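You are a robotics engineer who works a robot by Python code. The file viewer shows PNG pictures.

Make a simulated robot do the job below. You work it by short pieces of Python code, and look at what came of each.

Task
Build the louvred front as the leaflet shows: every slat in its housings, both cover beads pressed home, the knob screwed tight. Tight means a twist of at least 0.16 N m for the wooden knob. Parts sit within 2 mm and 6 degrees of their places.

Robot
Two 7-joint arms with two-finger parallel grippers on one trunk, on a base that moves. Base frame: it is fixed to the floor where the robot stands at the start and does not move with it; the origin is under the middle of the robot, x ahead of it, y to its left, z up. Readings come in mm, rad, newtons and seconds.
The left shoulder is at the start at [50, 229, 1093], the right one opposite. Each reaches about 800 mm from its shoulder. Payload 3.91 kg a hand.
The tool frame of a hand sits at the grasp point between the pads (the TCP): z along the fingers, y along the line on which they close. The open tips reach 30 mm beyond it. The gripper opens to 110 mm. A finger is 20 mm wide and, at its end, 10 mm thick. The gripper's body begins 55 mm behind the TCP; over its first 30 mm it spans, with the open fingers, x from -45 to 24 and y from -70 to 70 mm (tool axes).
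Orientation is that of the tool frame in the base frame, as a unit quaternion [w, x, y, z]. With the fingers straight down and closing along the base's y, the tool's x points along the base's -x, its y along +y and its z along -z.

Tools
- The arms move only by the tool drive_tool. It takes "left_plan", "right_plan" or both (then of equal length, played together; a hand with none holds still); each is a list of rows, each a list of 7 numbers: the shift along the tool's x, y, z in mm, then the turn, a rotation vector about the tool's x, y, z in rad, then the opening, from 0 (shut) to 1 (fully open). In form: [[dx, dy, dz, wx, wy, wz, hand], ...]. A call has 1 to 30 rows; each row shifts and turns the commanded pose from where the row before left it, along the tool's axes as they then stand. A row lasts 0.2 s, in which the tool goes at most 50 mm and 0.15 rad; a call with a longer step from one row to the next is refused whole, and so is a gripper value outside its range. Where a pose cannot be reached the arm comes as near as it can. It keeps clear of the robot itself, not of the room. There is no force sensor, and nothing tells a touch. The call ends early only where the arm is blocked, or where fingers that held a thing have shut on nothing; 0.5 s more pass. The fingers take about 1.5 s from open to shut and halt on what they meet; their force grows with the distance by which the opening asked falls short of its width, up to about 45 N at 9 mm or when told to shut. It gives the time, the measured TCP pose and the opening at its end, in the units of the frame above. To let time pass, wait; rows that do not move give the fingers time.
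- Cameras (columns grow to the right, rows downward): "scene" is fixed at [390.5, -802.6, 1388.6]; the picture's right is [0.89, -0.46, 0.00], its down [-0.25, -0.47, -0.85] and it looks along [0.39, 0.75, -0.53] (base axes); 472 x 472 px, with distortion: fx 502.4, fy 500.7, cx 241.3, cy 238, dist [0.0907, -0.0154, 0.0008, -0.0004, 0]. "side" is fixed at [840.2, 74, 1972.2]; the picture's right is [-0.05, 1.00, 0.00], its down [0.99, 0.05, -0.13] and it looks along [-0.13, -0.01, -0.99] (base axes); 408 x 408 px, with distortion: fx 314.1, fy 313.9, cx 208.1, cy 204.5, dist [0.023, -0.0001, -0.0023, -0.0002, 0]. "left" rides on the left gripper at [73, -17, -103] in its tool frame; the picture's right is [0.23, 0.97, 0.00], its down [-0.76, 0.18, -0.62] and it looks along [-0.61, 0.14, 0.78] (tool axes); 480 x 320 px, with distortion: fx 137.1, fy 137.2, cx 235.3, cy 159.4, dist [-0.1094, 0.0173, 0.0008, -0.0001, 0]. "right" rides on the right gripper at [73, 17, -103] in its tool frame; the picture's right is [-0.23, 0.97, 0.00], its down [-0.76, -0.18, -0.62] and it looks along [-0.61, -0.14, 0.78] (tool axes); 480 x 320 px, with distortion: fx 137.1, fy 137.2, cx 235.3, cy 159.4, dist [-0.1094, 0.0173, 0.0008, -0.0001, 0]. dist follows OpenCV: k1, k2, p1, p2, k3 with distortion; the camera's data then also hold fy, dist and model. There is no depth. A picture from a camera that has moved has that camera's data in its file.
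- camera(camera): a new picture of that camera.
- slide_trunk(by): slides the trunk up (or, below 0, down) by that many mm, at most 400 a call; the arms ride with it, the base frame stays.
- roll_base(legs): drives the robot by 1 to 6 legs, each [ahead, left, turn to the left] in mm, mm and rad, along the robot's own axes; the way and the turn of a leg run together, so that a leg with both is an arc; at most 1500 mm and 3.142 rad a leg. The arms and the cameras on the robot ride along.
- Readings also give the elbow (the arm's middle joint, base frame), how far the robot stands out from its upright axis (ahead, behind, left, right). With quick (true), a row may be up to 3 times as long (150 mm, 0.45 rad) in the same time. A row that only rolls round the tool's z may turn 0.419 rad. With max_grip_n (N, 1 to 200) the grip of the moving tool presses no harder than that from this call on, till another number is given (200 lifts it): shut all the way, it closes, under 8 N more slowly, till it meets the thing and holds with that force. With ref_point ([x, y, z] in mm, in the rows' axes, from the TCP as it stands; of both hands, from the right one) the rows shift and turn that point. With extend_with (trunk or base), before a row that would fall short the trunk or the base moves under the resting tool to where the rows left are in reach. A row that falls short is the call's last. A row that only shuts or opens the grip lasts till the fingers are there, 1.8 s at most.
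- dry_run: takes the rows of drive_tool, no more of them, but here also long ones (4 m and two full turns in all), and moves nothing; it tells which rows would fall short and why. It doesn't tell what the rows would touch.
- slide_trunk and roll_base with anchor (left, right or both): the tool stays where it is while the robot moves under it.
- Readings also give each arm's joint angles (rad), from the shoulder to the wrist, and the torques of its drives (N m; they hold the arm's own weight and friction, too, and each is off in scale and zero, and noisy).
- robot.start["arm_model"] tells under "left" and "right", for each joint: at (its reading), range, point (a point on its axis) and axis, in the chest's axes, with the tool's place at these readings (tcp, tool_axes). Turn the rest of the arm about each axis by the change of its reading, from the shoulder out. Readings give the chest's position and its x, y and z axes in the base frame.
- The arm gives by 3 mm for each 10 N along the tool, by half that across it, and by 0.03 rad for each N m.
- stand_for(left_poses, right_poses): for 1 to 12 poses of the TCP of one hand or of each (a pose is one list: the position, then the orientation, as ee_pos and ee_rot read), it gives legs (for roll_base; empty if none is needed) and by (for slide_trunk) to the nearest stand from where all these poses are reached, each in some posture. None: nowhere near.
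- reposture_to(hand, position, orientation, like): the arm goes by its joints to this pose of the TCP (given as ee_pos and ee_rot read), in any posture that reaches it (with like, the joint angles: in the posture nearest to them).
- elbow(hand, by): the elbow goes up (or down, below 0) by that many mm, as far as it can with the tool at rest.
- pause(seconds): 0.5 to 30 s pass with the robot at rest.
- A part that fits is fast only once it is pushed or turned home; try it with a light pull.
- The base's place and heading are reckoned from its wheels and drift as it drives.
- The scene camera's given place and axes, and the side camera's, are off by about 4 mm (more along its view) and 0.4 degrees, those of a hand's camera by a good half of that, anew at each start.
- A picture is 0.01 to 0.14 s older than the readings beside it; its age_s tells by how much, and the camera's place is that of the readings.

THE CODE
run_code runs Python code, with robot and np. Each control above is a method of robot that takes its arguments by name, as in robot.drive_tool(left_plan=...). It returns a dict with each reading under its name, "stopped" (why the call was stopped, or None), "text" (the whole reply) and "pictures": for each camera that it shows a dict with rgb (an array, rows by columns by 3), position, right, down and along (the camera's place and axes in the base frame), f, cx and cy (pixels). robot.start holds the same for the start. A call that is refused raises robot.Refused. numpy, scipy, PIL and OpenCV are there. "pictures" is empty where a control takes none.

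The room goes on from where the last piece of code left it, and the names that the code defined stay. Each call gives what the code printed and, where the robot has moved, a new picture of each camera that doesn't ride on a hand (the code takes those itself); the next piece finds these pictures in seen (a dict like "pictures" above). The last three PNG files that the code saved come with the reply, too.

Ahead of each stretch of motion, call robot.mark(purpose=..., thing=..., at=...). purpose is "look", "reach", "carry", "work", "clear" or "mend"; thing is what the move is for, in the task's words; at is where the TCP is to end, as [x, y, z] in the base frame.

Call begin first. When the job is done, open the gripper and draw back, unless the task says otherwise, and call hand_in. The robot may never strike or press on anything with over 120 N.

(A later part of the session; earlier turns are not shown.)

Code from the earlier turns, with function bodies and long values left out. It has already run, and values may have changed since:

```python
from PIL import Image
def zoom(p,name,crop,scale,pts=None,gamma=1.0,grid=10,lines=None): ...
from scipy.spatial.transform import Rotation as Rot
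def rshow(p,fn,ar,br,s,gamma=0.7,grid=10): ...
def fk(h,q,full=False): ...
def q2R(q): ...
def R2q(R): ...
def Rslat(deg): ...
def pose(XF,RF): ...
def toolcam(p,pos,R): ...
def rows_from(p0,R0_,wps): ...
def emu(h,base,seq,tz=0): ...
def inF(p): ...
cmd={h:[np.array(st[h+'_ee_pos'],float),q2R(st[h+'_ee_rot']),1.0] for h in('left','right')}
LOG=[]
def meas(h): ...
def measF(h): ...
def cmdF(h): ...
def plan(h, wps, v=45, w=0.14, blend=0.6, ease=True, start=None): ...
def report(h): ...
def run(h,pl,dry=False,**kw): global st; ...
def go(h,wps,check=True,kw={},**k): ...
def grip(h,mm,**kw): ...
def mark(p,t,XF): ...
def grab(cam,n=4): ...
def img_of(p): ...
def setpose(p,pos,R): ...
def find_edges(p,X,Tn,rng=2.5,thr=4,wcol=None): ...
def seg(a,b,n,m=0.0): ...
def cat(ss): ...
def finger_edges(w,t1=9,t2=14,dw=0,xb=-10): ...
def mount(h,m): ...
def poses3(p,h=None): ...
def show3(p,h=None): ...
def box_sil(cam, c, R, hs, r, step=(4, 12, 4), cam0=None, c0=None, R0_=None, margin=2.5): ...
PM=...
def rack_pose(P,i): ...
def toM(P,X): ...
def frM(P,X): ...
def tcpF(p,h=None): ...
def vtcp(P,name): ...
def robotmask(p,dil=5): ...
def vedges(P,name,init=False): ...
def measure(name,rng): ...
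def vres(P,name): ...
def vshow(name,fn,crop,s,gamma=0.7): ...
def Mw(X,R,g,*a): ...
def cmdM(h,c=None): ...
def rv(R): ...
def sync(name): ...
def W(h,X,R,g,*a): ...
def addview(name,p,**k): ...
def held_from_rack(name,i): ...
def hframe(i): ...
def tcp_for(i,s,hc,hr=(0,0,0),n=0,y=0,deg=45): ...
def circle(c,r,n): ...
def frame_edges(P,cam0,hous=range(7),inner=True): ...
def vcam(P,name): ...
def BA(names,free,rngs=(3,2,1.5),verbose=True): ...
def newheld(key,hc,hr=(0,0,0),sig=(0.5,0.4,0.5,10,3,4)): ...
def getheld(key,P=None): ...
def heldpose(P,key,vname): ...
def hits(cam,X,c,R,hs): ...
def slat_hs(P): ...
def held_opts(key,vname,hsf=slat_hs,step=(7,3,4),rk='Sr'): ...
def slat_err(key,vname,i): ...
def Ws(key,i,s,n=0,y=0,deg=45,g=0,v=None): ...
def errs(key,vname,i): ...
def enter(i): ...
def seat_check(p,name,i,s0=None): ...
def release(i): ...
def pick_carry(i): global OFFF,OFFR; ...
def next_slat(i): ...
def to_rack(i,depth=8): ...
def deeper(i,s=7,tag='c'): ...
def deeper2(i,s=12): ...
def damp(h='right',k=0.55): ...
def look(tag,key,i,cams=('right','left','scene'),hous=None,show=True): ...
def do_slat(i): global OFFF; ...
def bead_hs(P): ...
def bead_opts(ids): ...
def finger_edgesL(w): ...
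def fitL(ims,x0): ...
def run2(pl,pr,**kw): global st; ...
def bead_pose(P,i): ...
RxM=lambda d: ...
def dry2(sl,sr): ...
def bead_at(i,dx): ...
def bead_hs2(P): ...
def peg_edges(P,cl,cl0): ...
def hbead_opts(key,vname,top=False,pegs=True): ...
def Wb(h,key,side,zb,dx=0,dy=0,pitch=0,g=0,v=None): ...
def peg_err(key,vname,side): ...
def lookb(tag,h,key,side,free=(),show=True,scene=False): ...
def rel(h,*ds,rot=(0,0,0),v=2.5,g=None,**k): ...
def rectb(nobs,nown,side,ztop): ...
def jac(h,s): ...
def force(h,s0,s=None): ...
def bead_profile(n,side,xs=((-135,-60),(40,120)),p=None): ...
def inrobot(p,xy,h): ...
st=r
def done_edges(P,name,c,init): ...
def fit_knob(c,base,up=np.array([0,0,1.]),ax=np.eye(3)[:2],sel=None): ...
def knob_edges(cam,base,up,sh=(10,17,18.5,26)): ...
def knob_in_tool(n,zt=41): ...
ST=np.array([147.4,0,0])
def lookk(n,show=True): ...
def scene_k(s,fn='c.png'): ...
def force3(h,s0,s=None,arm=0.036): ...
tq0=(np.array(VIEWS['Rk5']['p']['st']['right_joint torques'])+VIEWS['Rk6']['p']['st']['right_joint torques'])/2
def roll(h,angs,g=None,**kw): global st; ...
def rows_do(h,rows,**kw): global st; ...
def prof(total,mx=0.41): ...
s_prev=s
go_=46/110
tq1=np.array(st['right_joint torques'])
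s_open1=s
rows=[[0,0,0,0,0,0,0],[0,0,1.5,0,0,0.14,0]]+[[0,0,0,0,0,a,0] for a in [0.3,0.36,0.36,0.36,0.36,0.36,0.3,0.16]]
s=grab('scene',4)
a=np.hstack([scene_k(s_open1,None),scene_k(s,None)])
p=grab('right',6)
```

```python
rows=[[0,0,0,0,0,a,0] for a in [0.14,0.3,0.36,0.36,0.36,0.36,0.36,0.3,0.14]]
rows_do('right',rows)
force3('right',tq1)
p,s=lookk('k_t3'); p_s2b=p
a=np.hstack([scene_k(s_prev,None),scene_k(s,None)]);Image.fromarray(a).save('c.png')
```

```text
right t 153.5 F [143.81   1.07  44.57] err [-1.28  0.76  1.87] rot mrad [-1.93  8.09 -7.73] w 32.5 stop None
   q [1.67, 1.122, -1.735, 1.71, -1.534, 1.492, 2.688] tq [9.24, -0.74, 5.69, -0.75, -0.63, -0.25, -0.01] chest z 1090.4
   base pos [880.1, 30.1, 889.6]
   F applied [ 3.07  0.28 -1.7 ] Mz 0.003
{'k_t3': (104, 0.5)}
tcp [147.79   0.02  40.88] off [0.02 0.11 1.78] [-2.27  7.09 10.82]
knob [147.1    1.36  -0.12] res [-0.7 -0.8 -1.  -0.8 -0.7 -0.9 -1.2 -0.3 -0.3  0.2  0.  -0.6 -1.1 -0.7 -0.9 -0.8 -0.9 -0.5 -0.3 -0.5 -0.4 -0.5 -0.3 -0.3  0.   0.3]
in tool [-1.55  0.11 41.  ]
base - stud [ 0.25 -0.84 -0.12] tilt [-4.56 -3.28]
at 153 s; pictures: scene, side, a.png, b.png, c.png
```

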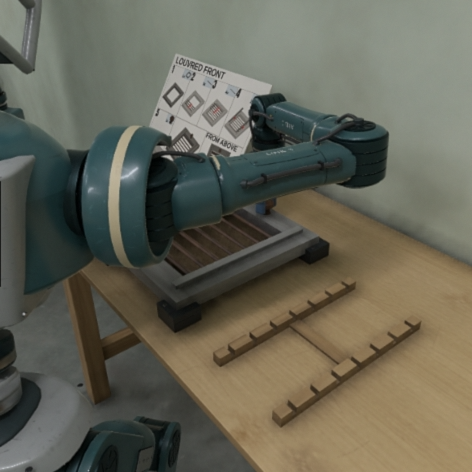

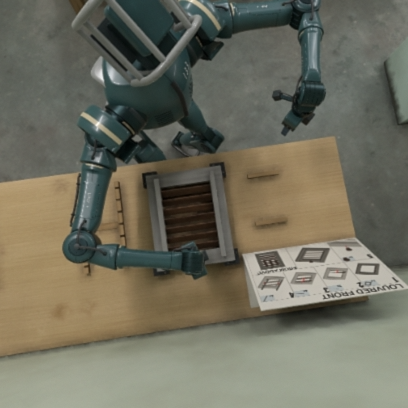

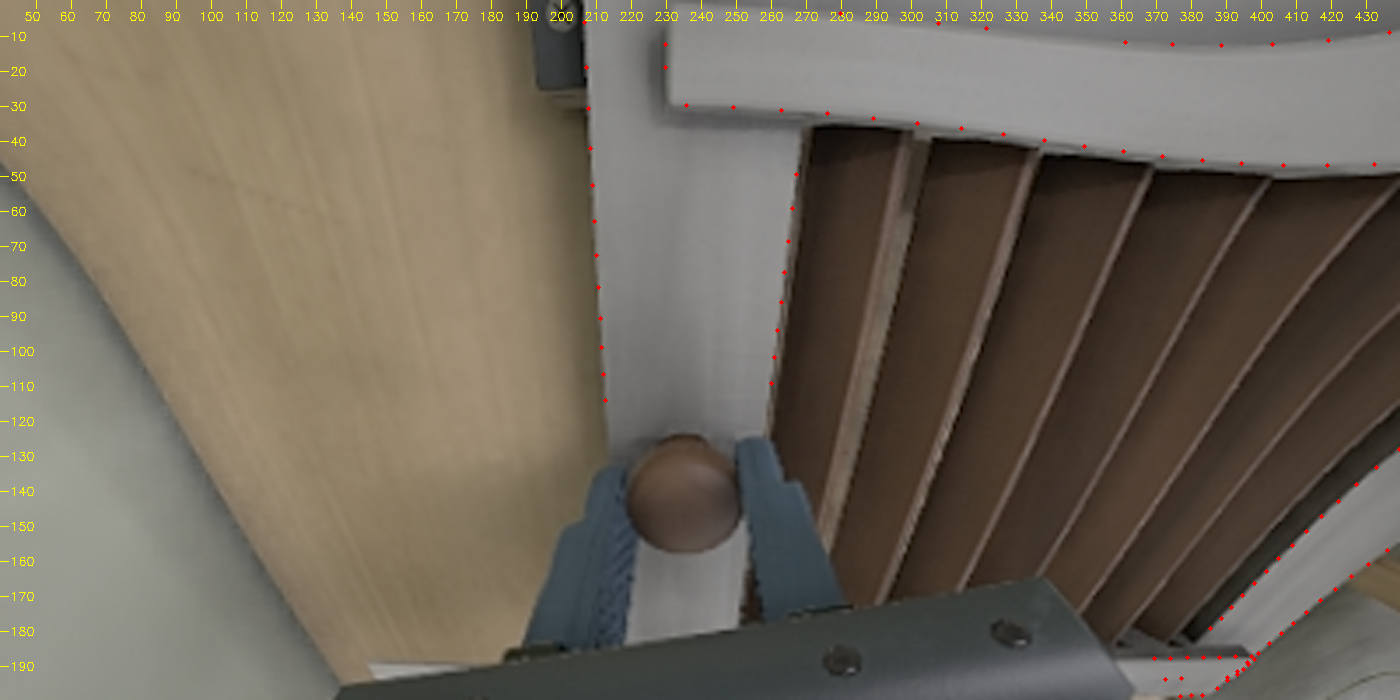

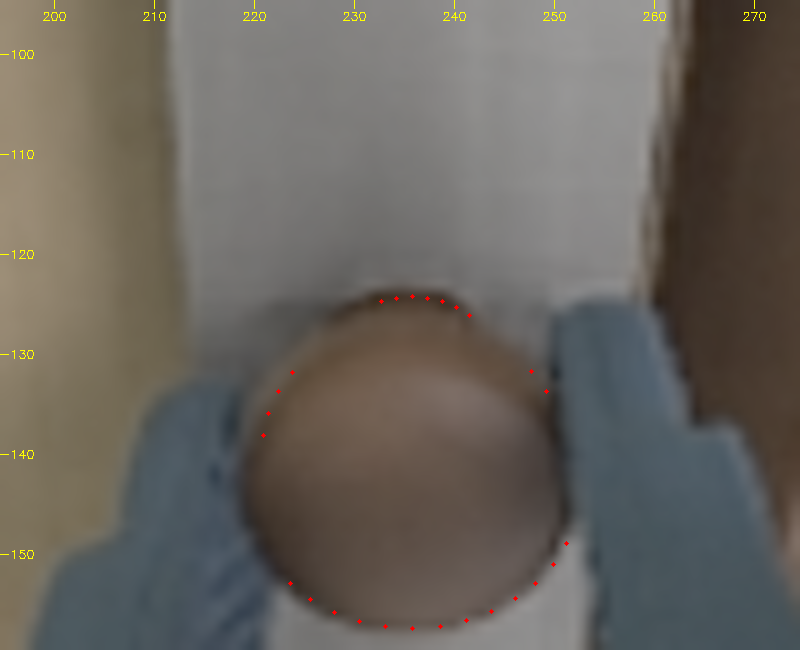

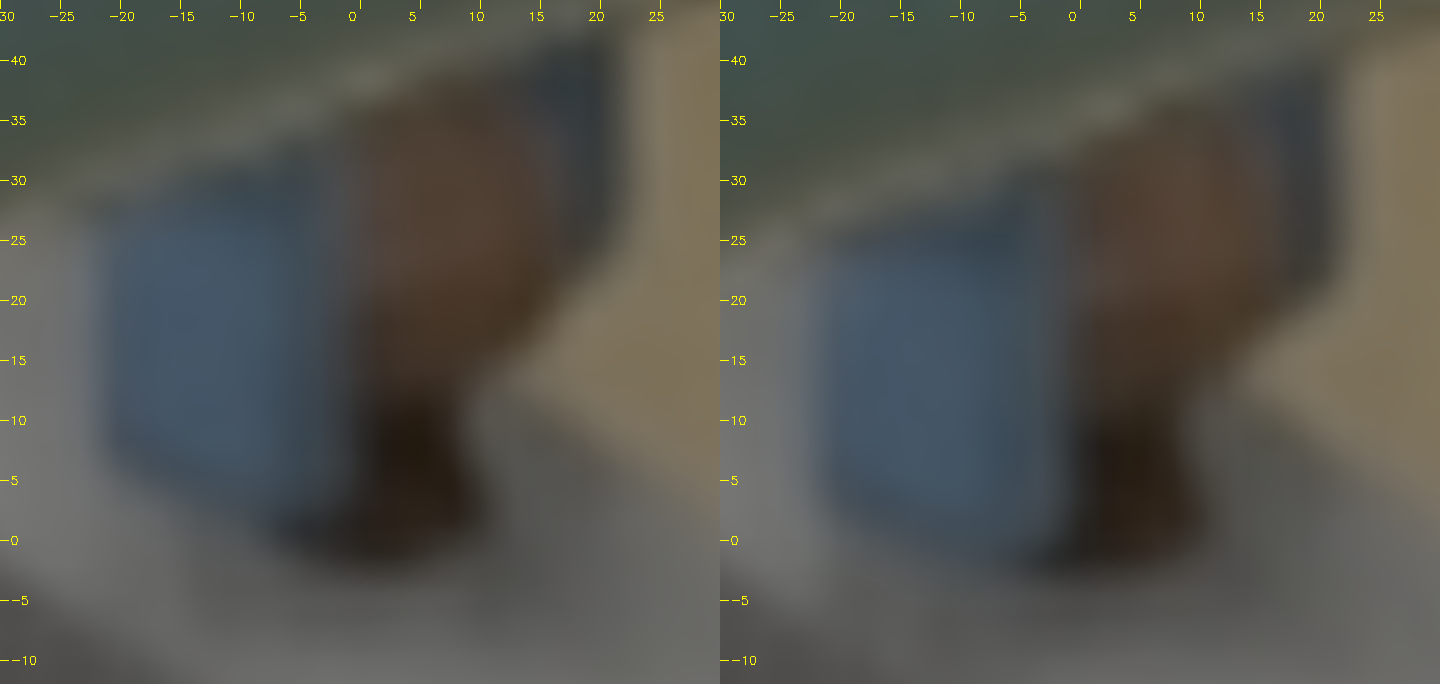

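```python
rows=[[0,0,0,0,0,0,go_]]+[[0,0,0,0,0,a,go_] for a in prof(-5.38)]
rows_do('right',rows)
tq2=np.array(st['right_joint torques'])
p_open2,s_open2=lookk('k_t4',show=False)
rows=[[0,0,0,0,0,0,0],[0,0,0.8,0,0,0.14,0]]+[[0,0,0,0,0,a,0] for a in [0.3]+[0.375]*12+[0.3,0.14]]
print(sum(r[5] for r in rows))
rows_do('right',rows)
force3('right',tq2)
p,s=lookk('k_t5'); p_s3=p; s_s3=s
a=np.vstack([np.hstack([scene_k(s_open1,None),scene_k(s_open2,None)]),np.hstack([scene_k(s_prev,None),scene_k(s,None)])]);Image.fromarray(a).save('c.png')
```

```text
right t 157.3 F [146.81   1.28  42.87] err [1.72 0.97 0.17] rot mrad [ 2.88  3.19 -0.08] w 46.7 stop None
   q [1.667, 1.124, -1.73, 1.71, -1.538, 1.491, -2.7] tq [9.38, -1.28, 5.81, 0.04, 0.01, 0.13, -0.09] chest z 1089.9
   base pos [883.0, 30.9, 887.9]
{'k_t4': (96, 0.53)}
tcp [148.05   0.68  40.24] off [0.28 0.77 1.14] [  5.36   7.49 -18.34]
knob [147.35   0.51  -0.76] res [-0.1  0.   0.3  0.   0.  -0.   0.1 -0.1 -0.3 -1.  -0.4 -0.3 -0.1 -0.  -0.3 -0.3 -0.6 -0.7 -0.9 -1.1 -1.2 -0.7 -0.4 -0.1]
in tool [ 0.58  0.16 41.  ]
base - stud [-0.11  0.38 -0.76] tilt [-4.95  4.39]
5.38
right t 162.1 F [143.75   0.77  42.37] err [-1.34  0.46  0.47] rot mrad [ 5.17  6.82 -7.72] w 32.5 stop None
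   q [1.679, 1.122, -1.749, 1.716, -1.532, 1.484, 2.69] tq [9.41, -0.02, 5.51, -0.53, -0.41, 0.35, 0.0] chest z 1091.1
   base pos [880.1, 29.8, 887.4]
   F applied [ 1.64 -1.42 -0.17] Mz -0.091
{'k_t5': (102, 0.59)}
tcp [147.47   0.49  39.05] off [-0.3   0.59  0.75] [1.65 2.62 6.75]
knob [147.65   2.95  -1.95] res [-1.7 -0.2 -0.3 -0.4 -0.5  1.3  0.2 -0.2 -0.2 -0.2  0.1  0.   0.1 -0.2 -0.2 -0.3 -0.3 -0.2 -0. ]
in tool [-2.31 -0.78 41.  ]
base - stud [ 0.11 -0.21 -1.95] tilt [-0.12  0.66]
at 162 s; pictures: scene, side, a.png, b.png, c.png
```

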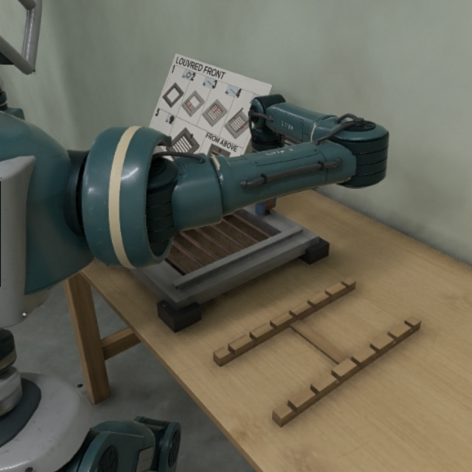

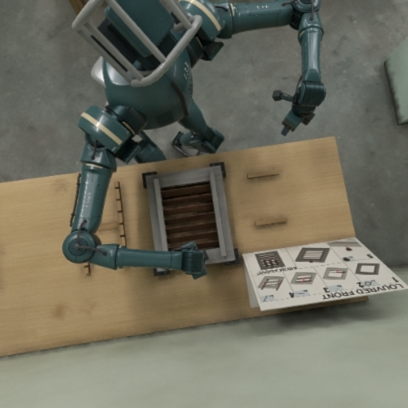

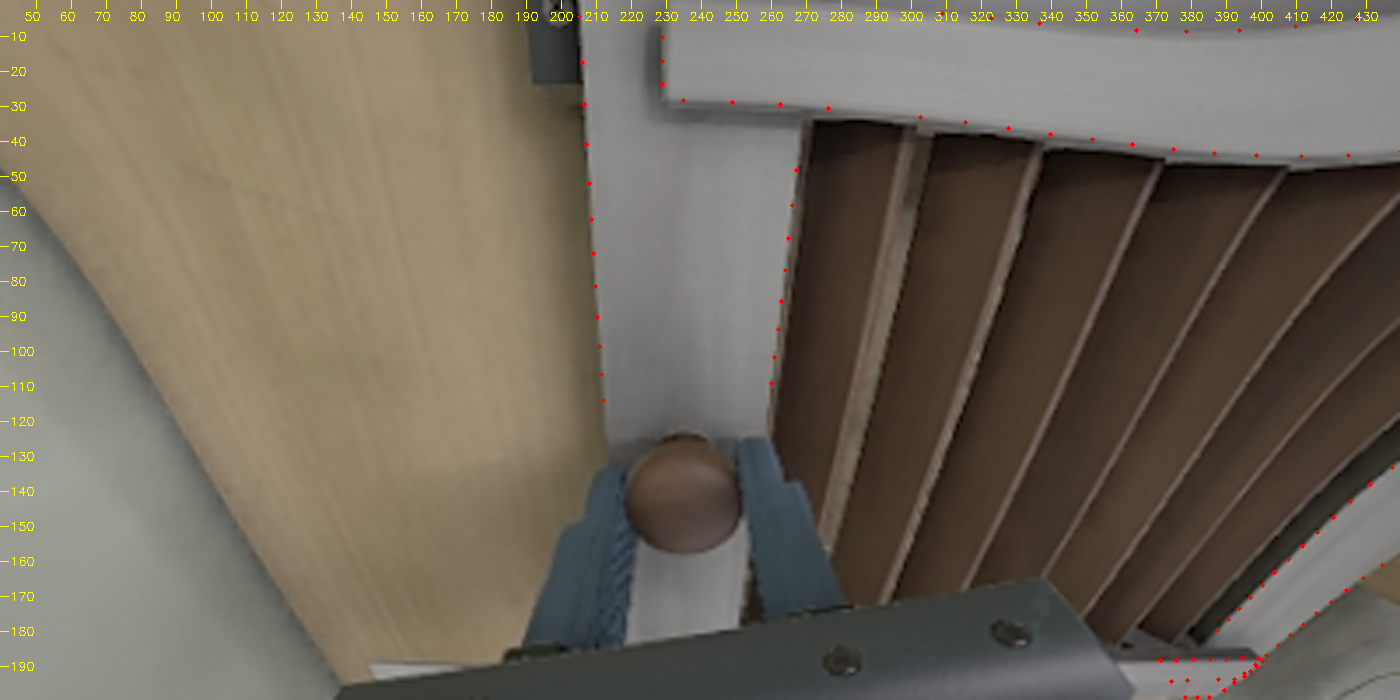

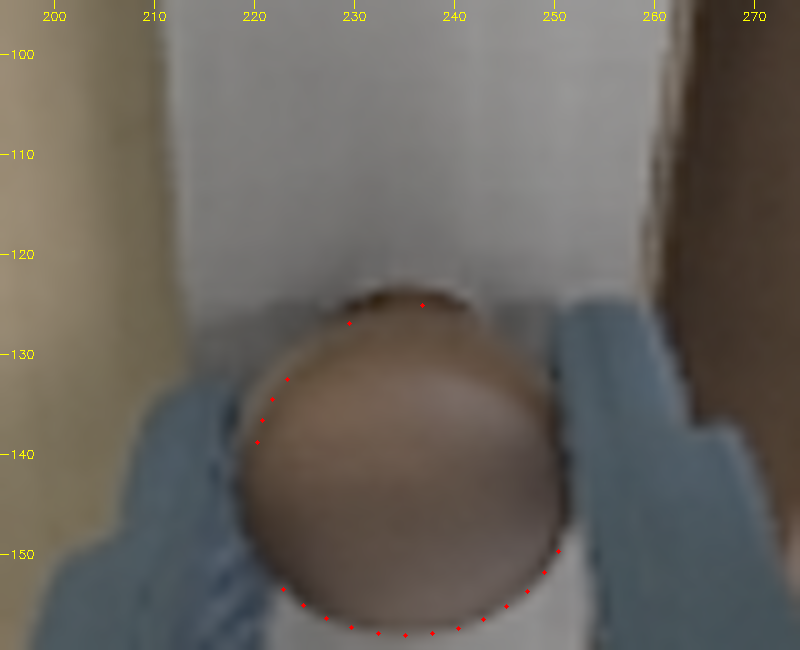

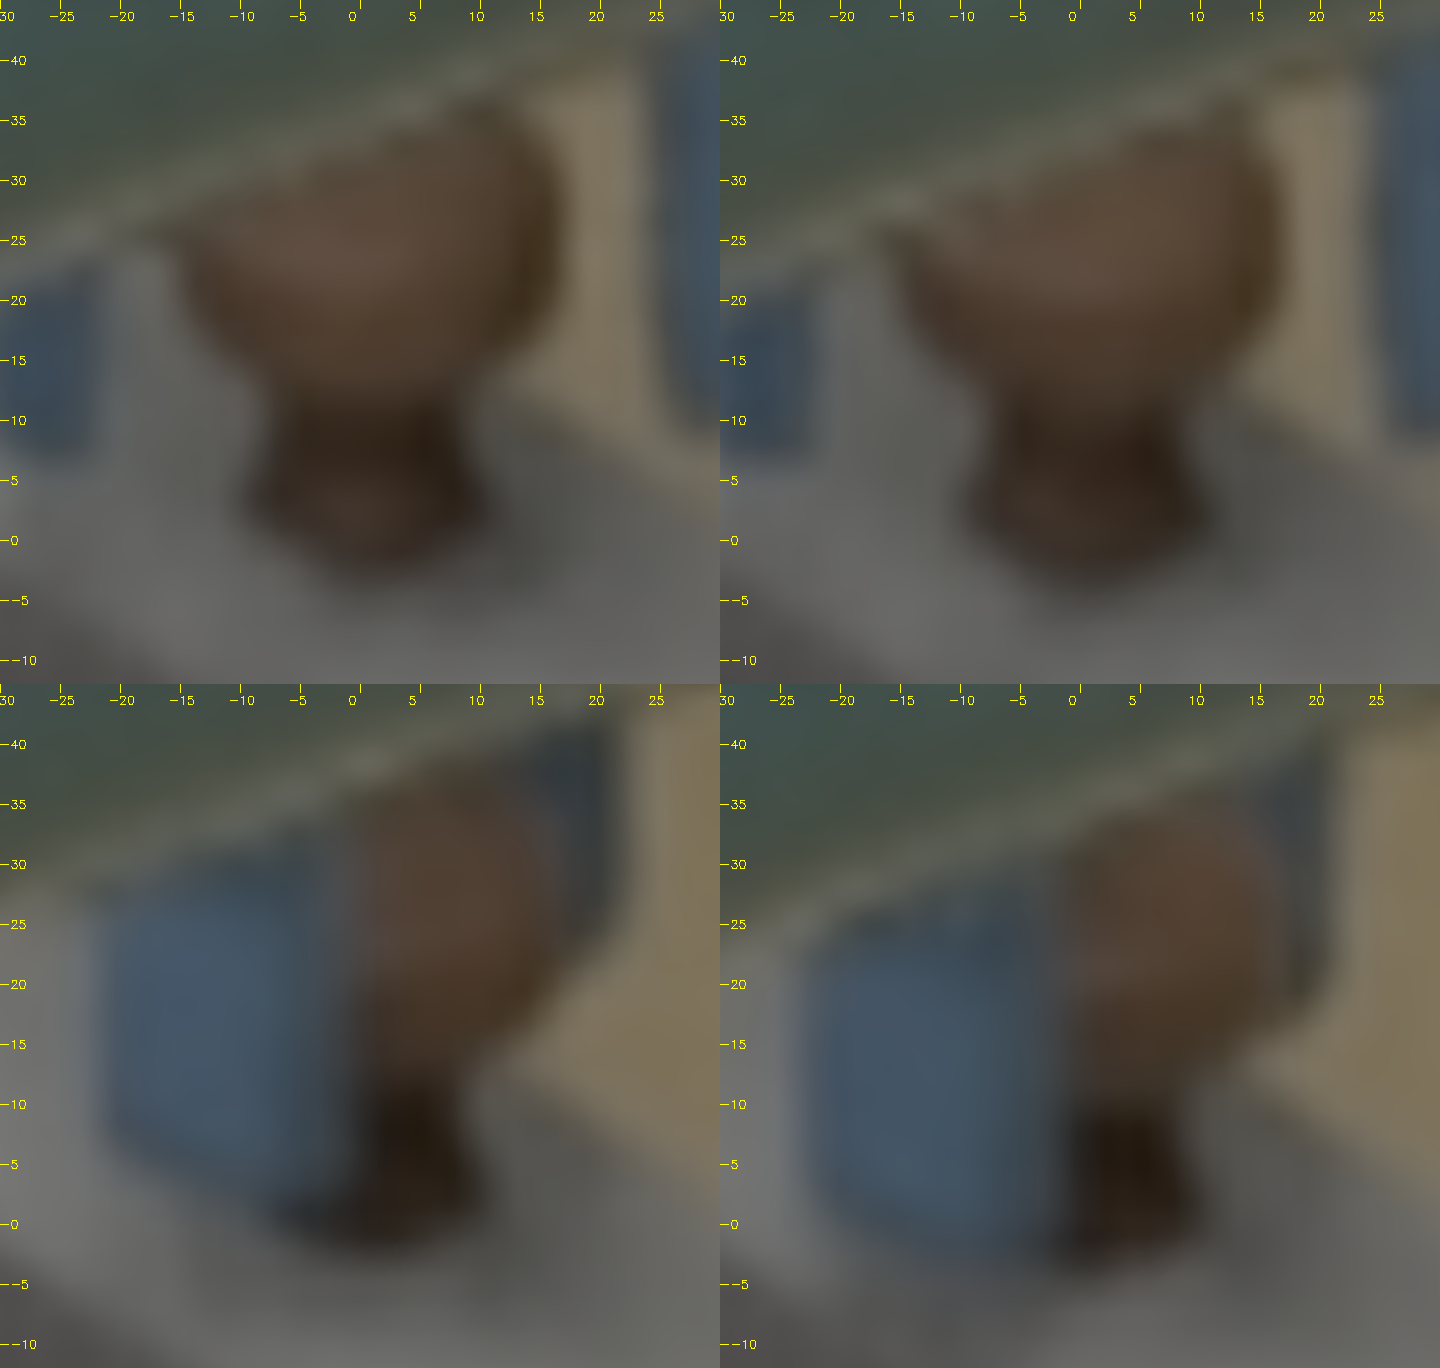

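```python
rows=[[0,0,0,0,0,0,go_]]+[[0,0,0,0,0,a,go_] for a in prof(-5.38)]
rows_do('right',rows)
tq3=np.array(st['right_joint torques'])
p_open3,_=lookk('k_t6',show=False); s_open3=grab('scene',8)
def vshift(sa,sb):
    A=scene_k(sa,None).astype(float);B=scene_k(sb,None).astype(float)
    # region: t -13..14, z 20..-8
    y0,y1=(45-20)*12,(45+7)*12;x0,x1=(30-13)*12,(30+14)*12
    best=[]
    for d in range(-12,48):
        a=A[y0:y1,x0:x1];b=B[y0+d:y1+d,x0:x1]
        a=a-a.mean((0,1));b=b-b.mean((0,1))
        best.append(((a*b).sum()/np.sqrt((a*a).sum()*(b*b).sum()),d/12))
    return max(best)
print(vshift(s_open1,s_open2),vshift(s_open2,s_open3),vshift(s_open1,s_open3))
def knob_z(n):
    c=vcam(PM,n);d=(ST-c['position'])*[1,1,0];d/=np.linalg.norm(d);t_=np.array([d[1],-d[0],0])
    return fit_knob(c,ST+[0,0,2.],np.array([0,0,1.]),np.array([t_,[0,0,1.]]))[0]
for n in ['k_t1','k_t2','k_t3','k_t4','k_t5','k_t6']: print(n); knob_z(n)
a=np.hstack([scene_k(s_open1,None),scene_k(s_open3,None)]);Image.fromarray(a).save('c.png')
```

```text
right t 166.1 F [146.51   0.83  41.07] err [ 1.42  0.52 -0.83] rot mrad [3.57 1.32 1.63] w 45.7 stop None
   q [1.644, 1.122, -1.707, 1.71, -1.55, 1.496, -2.7] tq [9.58, -0.84, 5.89, 0.59, 0.08, 0.03, -0.08] chest z 1090.1
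   base pos [882.8, 30.4, 886.1]
{'k_t6': (97, 0.38)}
tcp [148.34   0.2   38.95] off [0.57 0.29 0.65] [ 0.92  0.34 -3.22]
knob [147.81   0.4   -2.05] res [ 0.   0.   0.3  0.1 -0.1 -0.1  0.  -0.1 -0.4 -0.8 -0.4 -0.1 -0.  -0.2 -0.2 -0.1 -0.8 -1.  -1.3 -1.1 -0.7 -0.4 -0.4]
in tool [ 0.22  0.61 41.  ]
base - stud [ 0.48 -0.29 -2.05] tilt [ 2.16 -0.08]
(np.float64(0.9836741903298823), 0.5) (np.float64(0.9708520451976342), 0.25) (np.float64(0.957196642747328), 0.8333333333333334)
k_t1
knob [147.46   0.     3.47] res [-0.7 -0.8 -0.7 -0.8 -0.8 -0.9 -0.8 -1.  -0.5 -0.4 -0.7  0.7  0.4 -0.1 -0.7 -0.1 -0.5 -0.4 -0.5 -0.2 -0.  -0.2 -0.2 -0.2 -0.1  0.   0.3  0.5  1. ]
k_t2
knob [147.56  -0.19   2.98] res [-0.9 -0.8 -0.7 -0.5 -0.4 -0.5 -0.8 -0.9 -0.8 -0.9 -0.9 -0.7 -0.8 -0.4  0.2 -0.2 -0.8  0.1 -0.1  0.  -0.2 -0.3 -0.4 -0.5 -0.1 -0.  -0.2 -0.2 -0.3 -0.4 -0.1
  0.2  0.2  0.1]
k_t3
knob [147.5    0.     2.31] res [-0.6 -0.8 -0.8 -0.6 -0.5 -0.7 -0.9 -1.  -0.4 -0.2  0.7  0.5 -0.1 -0.6 -0.2 -0.4 -0.3 -0.4 -0.1  0.  -0.2 -0.1 -0.2 -0.1 -0.   0.2  0.5]
k_t4
knob [147.4    0.     2.15] res [-1.  -0.9 -0.6 -0.9 -0.8 -0.8 -0.6 -0.7 -0.8 -0.8 -0.9 -0.9 -0.4 -0.3 -0.3 -0.4  0.1  0.1  0.1 -0.1 -0.2 -0.4 -0.2 -0.4 -0.3 -0.5 -0.6 -0.4 -0.4 -0.3  0.
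  0.1  0.2]
k_t5
knob [147.52   0.     1.47] res [-0.9 -0.8 -0.8 -0.5 -0.7 -0.7 -0.8 -0.9 -1.2  0.5  0.1 -0.3 -0.4 -0.4 -0.1 -0.1 -0.  -0.3 -0.2 -0.2 -0.1  0.1  0.4]
k_t6
knob [147.55  -0.18   1.3 ] res [-0.7 -0.8 -0.6 -0.8 -0.9 -0.8 -0.6 -0.7 -0.9 -1.  -0.9 -0.6 -0.7 -0.5 -0.  -0.  -0.4 -0.  -0.1  0.1 -0.  -0.3 -0.4 -0.3 -0.2 -0.1 -0.2 -0.3 -0.4 -0.4 -0.2
  0.1  0.2  0.3]
at 166 s; pictures: scene, side, c.png
```

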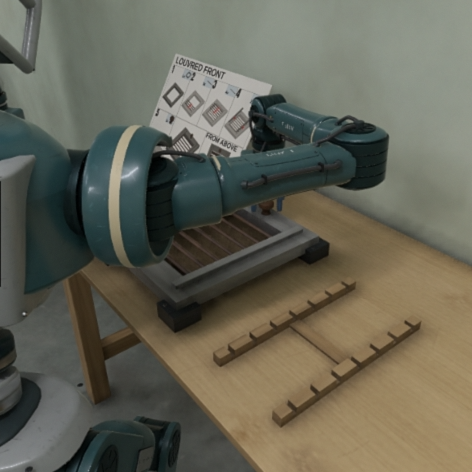

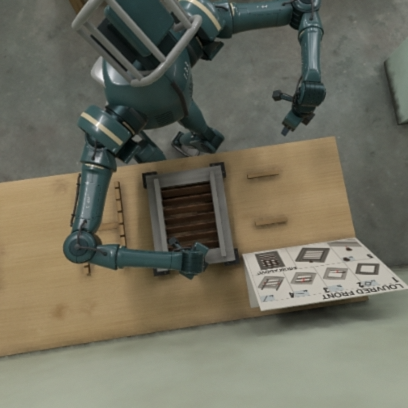

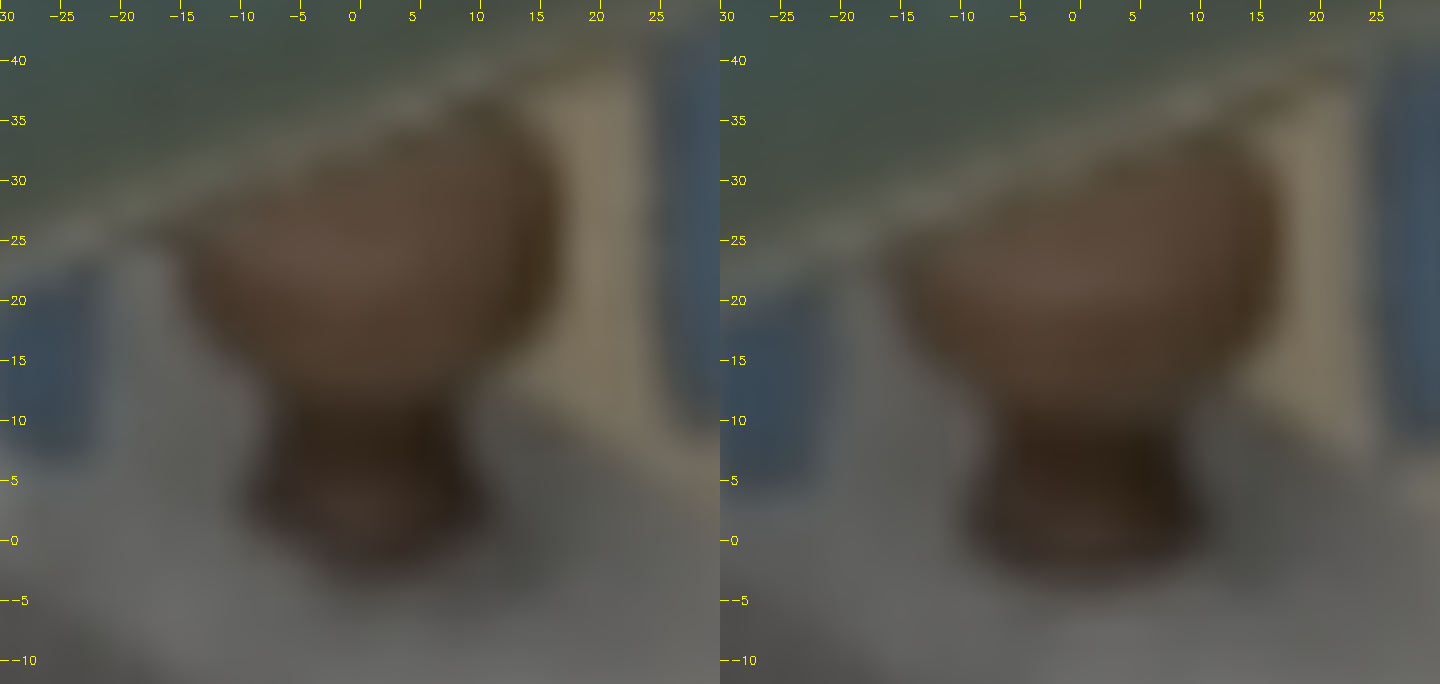

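```python
rows=[[0,0,0,0,0,0,0]]+[[0,0,0,0,0,a,0] for a in [0.14,0.3,0.36,0.36,0.36,0.36,0.36,0.3,0.16]]
rows_do('right',rows)
force3('right',tq3)
if st['right_joint torques'][6]<0.12:
    rows=[[0,0,0,0,0,a,0] for a in [0.14,0.3,0.36,0.36,0.36,0.36,0.36,0.3,0.14]]
    rows_do('right',rows)
    force3('right',tq3)
p,s=lookk('k_t7'); knob_z('k_t7'); scene_k(s)
```

```text
right t 169.3 F [145.04  -0.92  42.57] err [-0.05 -1.22  0.67] rot mrad [-4.53  3.68 -1.88] w 32.7 stop None
   q [1.653, 1.127, -1.724, 1.717, -1.546, 1.492, 0.005] tq [10.62, -1.04, 7.03, -0.32, -0.28, -0.87, 0.02] chest z 1092.0
   base pos [881.7, 28.4, 887.6]
   F applied [2.59 3.43 0.23] Mz -0.116
right t 171.4 F [143.87   1.36  42.57] err [-1.23  1.05  0.67] rot mrad [ 0.89  8.15 -4.96] w 32.7 stop None
   q [1.665, 1.121, -1.737, 1.712, -1.538, 1.487, 2.69] tq [10.44, 0.51, 6.53, -0.51, -0.32, 0.34, -0.03] chest z 1091.8
   base pos [880.1, 30.4, 887.6]
   F applied [ 1.61 -1.81  2.63] Mz -0.067
{'k_t7': (100, 0.52)}
tcp [147.55   0.58  38.69] off [-0.22  0.67  0.39] [-2.34  6.41  6.37]
knob [147.74   2.74  -2.32] res [-0.1 -0.2 -0.5 -0.6  0.2 -0.1 -0.  -0.   0.2  0.2  0.1 -0.2 -0.3 -0.2 -0.4 -0.1 -0.1]
in tool [-2.15 -0.91 41.  ]
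base - stud [ 0.04 -0.29 -2.31] tilt [-3.9  -3.34]
knob [147.49   0.     0.85] res [-0.8 -0.8 -0.7 -0.6 -0.9 -0.7 -0.8 -0.9 -1.3  0.6  0.4 -0.1 -0.3 -0.1 -0.3 -0.3 -0.3 -0.1  0.  -0.1 -0.2 -0.3 -0.1 -0.1  0.2  0.5]
at 171 s; pictures: scene, side, a.png, b.png, c.png
```

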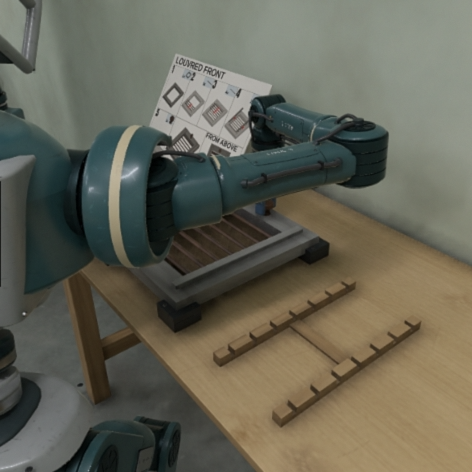

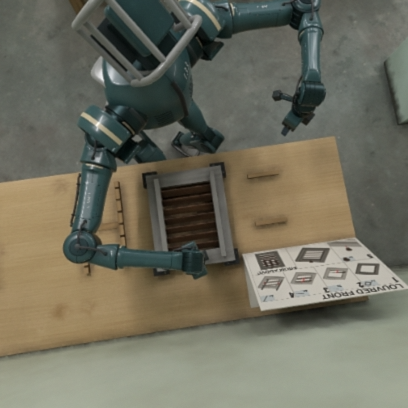

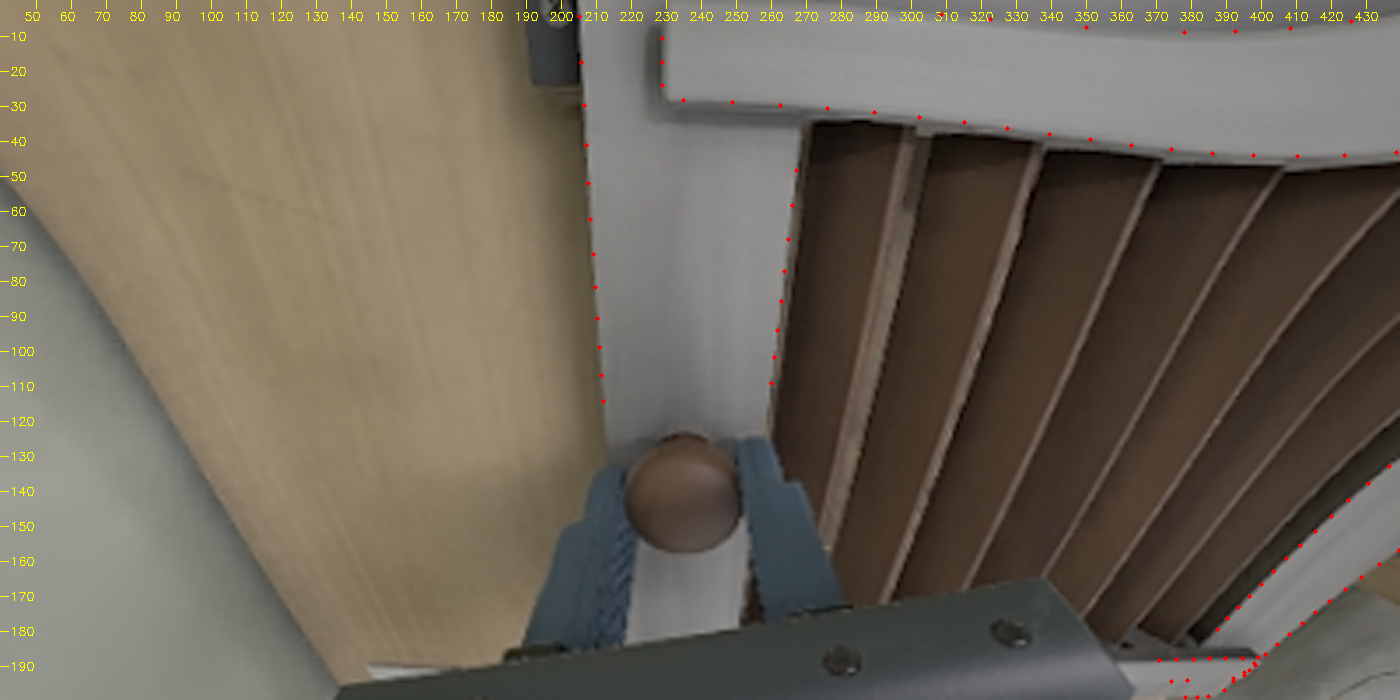

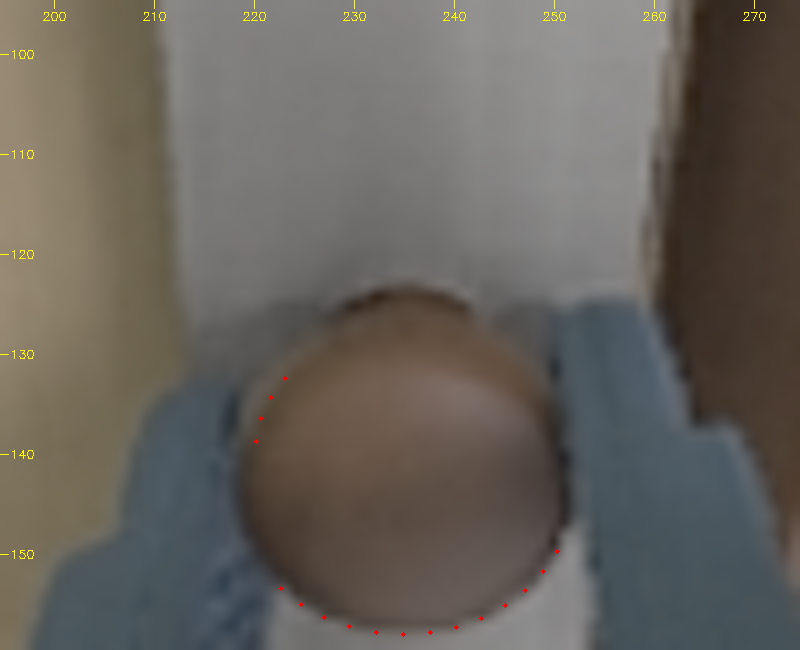

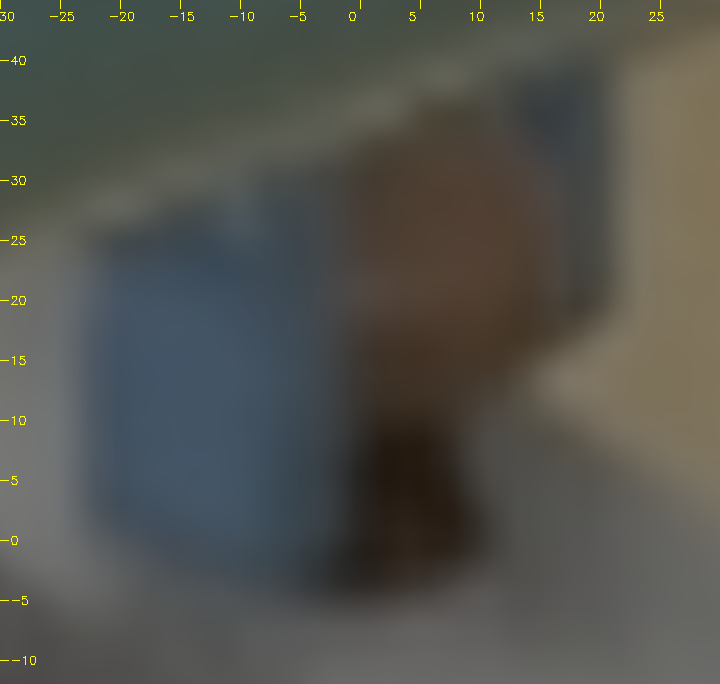

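```python
rows=[[0,0,0,0,0,0,go_]]+[[0,0,0,0,0,a,go_] for a in prof(-5.38)]
rows_do('right',rows)
tq4=np.array(st['right_joint torques'])
p_open4,s_open4=lookk('k_t8',show=False); knob_z('k_t8')
rows=[[0,0,0,0,0,0,0]]+[[0,0,0,0,0,a,0] for a in [0.14,0.3,0.36,0.36,0.36,0.36,0.36,0.3,0.16]]
rows_do('right',rows)
force3('right',tq4)
p=grab('right',6);zoom(p,'b.png',(195,95,275,160),10,gamma=0.6)
```

```text
right t 175.2 F [145.73   2.01  43.37] err [0.64 1.7  1.47] rot mrad [ 4.76  3.89 -2.82] w 45.6 stop None
   q [1.641, 1.124, -1.703, 1.71, -1.548, 1.494, -2.697] tq [9.52, -0.19, 5.7, 0.52, 0.02, -0.01, -0.01] chest z 1090.7
   base pos [881.8, 31.4, 888.4]
{'k_t8': (98, 0.37)}
tcp [148.08   0.66  39.62] off [0.31 0.75 1.32] [ 4.7   3.   -7.65]
knob [147.68   0.39  -1.38] res [-0.5 -0.3 -0.3 -0.2 -0.1 -0.2 -0.5 -0.5 -0.8 -0.7 -0.5 -0.6 -0.5 -0.1  0.  -0.4 -0.8 -0.4 -0.7 -0.9 -0.8 -1.  -1.2 -0.9 -0.8 -0.9 -0.9 -1.1 -0.8 -0.6 -0.3
 -0.1  0. ]
in tool [ 0.56  0.04 41.  ]
base - stud [ 0.11  0.33 -1.38] tilt [-0.49  3.7 ]
knob [147.49  -0.11   0.51] res [-0.9 -0.7 -0.7 -0.5 -0.4 -0.5 -0.7 -0.7 -1.  -0.9 -0.7 -0.8 -0.8 -0.1  0.1 -0.4 -0.7  0.1 -0.1 -0.1 -0.  -0.3 -0.5 -0.4 -0.1 -0.1 -0.1 -0.2 -0.4 -0.3 -0.2
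  0.1  0.2  0.2]
right t 178.8 F [144.88  -0.68  41.87] err [-0.21 -0.99 -0.03] rot mrad [-5.61  5.35 -7.54] w 33.0 stop None
   q [1.649, 1.124, -1.717, 1.714, -1.546, 1.499, 0.01] tq [10.28, -1.7, 6.9, -0.13, -0.52, -1.43, 0.02] chest z 1090.6
   base pos [881.5, 28.6, 886.9]
   F applied [ 3.68  5.65 -1.63] Mz -0.026
at 179 s; pictures: scene, side, b.png
```

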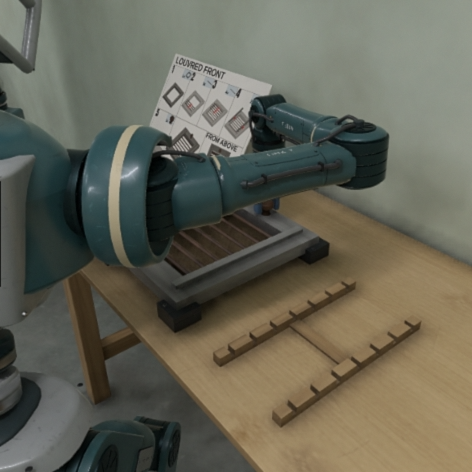

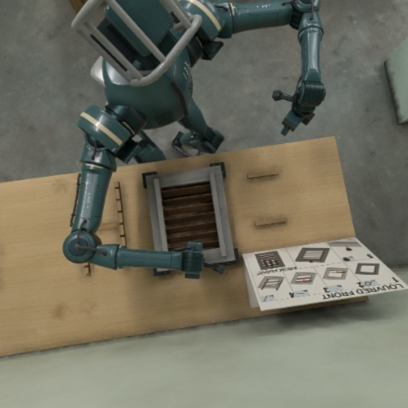

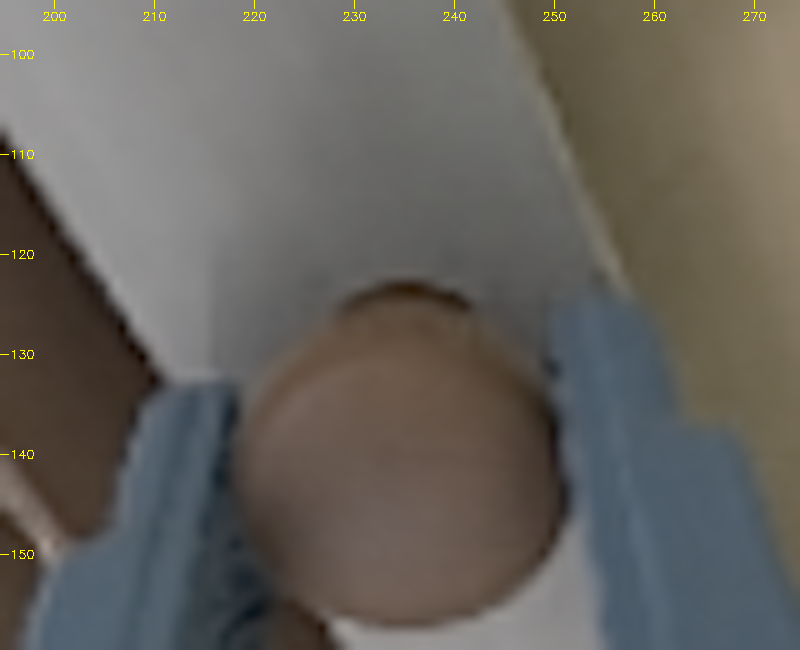

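```python
rows=[[0,0,0,0,0,a,0] for a in [0.14,0.28,0.3,0.3,0.22,0.1]]
rows_do('right',rows)
force3('right',tq4)
if st['right_joint torques'][6]<0.12:
    rows_do('right',rows)
    force3('right',tq4)
p=grab('right',6);zoom(p,'b.png',(195,95,275,160),10,gamma=0.6)
```

```text
right t 180.4 F [145.92  -0.07  42.97] err [ 0.83 -0.38  1.07] rot mrad [ 0.82  0.51 -0.91] w 32.9 stop None
   q [1.674, 1.124, -1.738, 1.714, -1.539, 1.491, 1.34] tq [9.94, -1.42, 6.12, -0.06, -0.02, -0.19, 0.15] chest z 1089.6
   base pos [882.4, 29.4, 888.0]
   F applied [0.41 0.9  0.6 ] Mz -0.154
at 180 s; pictures: scene, side, b.png
```

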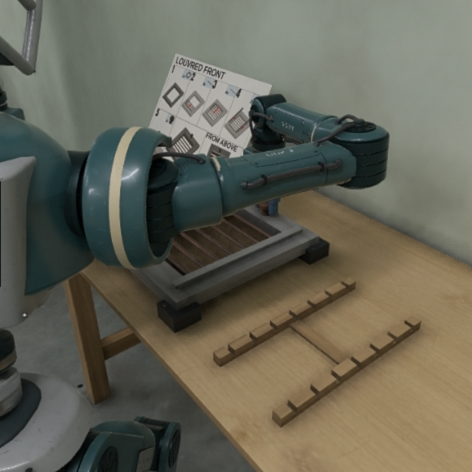

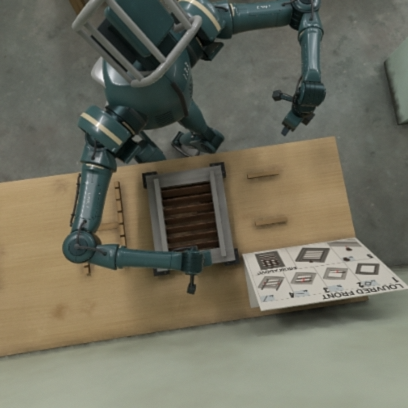

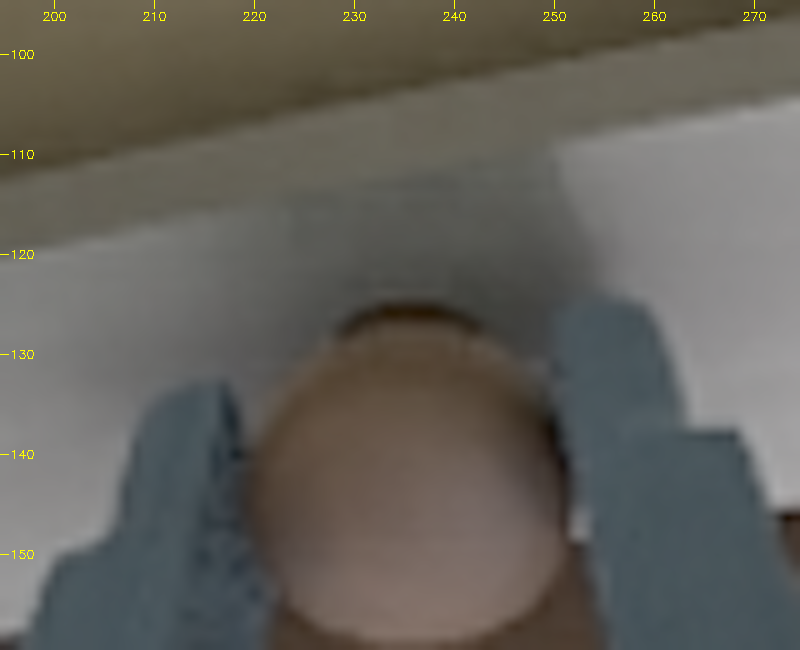

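```python
def tq7(n=6):
    v=[]
    for i in range(n):
        r=robot.camera(camera='right')
        if 'right_joint torques' in r: v.append(r['right_joint torques'][6])
    print('tq7',v,np.mean(v) if v else None)
tq7()
rows=[[0,0,0,0,0,0,0]]+[[0,0,0,0,0,a,0] for a in [0.05,0.1,0.12,0.1,0.05]]
rows_do('right',rows,max_grip_n=20)
force3('right',tq4); tq7()
p=grab('right',6);zoom(p,'b.png',(195,95,275,160),10,gamma=0.6)
```

```text
tq7 [] None
right t 182.0 F [145.98   0.73  42.67] err [0.89 0.42 0.77] rot mrad [-5.92  0.48 -1.68] w 32.3 stop None
   q [1.684, 1.119, -1.758, 1.714, -1.538, 1.485, 1.768] tq [9.97, -2.44, 6.31, 0.41, 0.37, -0.66, 0.2] chest z 1091.2
   base pos [882.3, 30.2, 887.7]
   F applied [-0.79  3.28 -0.08] Mz -0.206
tq7 [] None
at 182 s; pictures: scene, side, b.png
```

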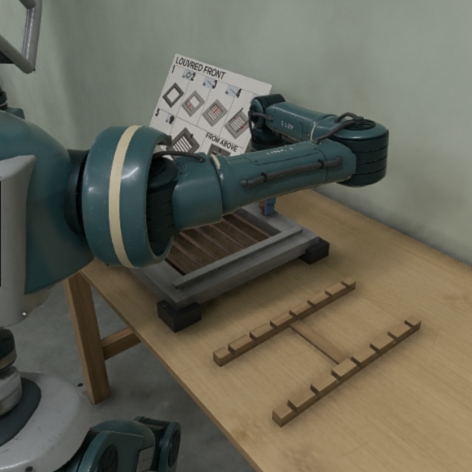

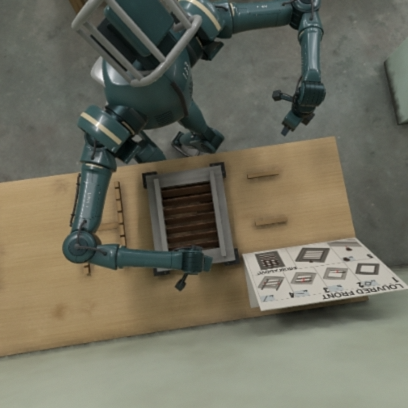

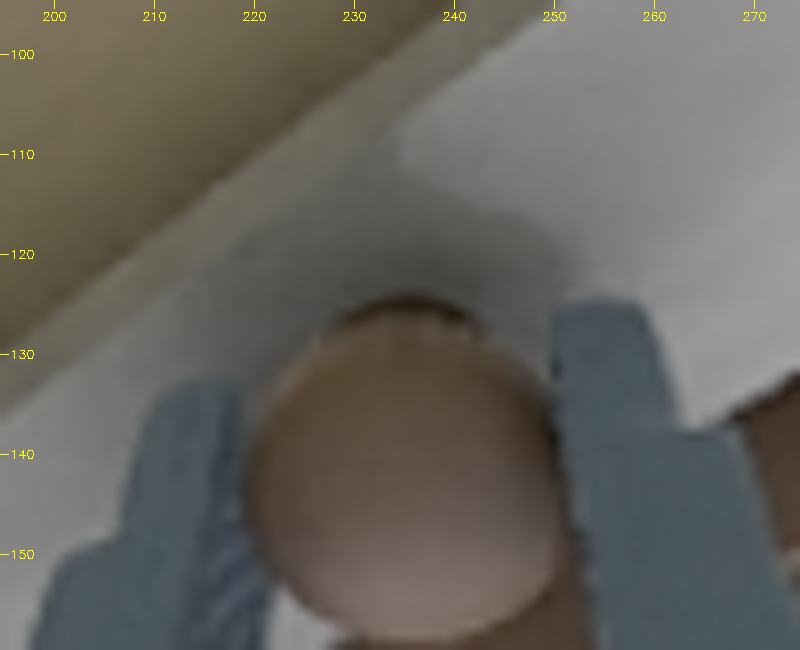

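```python
p_prev=p
rows=[[0,0,0,0,0,a,0] for a in [0.04,0.1,0.12,0.1,0.04]]
rows_do('right',rows,max_grip_n=25)
force3('right',tq4)
p=grab('right',6);zoom(p,'b.png',(195,95,275,160),10,gamma=0.6)
```

```text
right t 183.3 F [144.26   0.26  43.47] err [-0.83 -0.05  1.57] rot mrad [-4.43  0.93  1.53] w 32.3 stop None
   q [1.672, 1.121, -1.744, 1.716, -1.541, 1.489, 2.164] tq [10.22, -1.26, 6.54, -0.57, -0.28, -0.48, 0.1] chest z 1091.2
   base pos [880.7, 29.4, 888.5]
   F applied [1.87 1.85 0.58] Mz -0.114
at 183 s; pictures: scene, side, b.png
```

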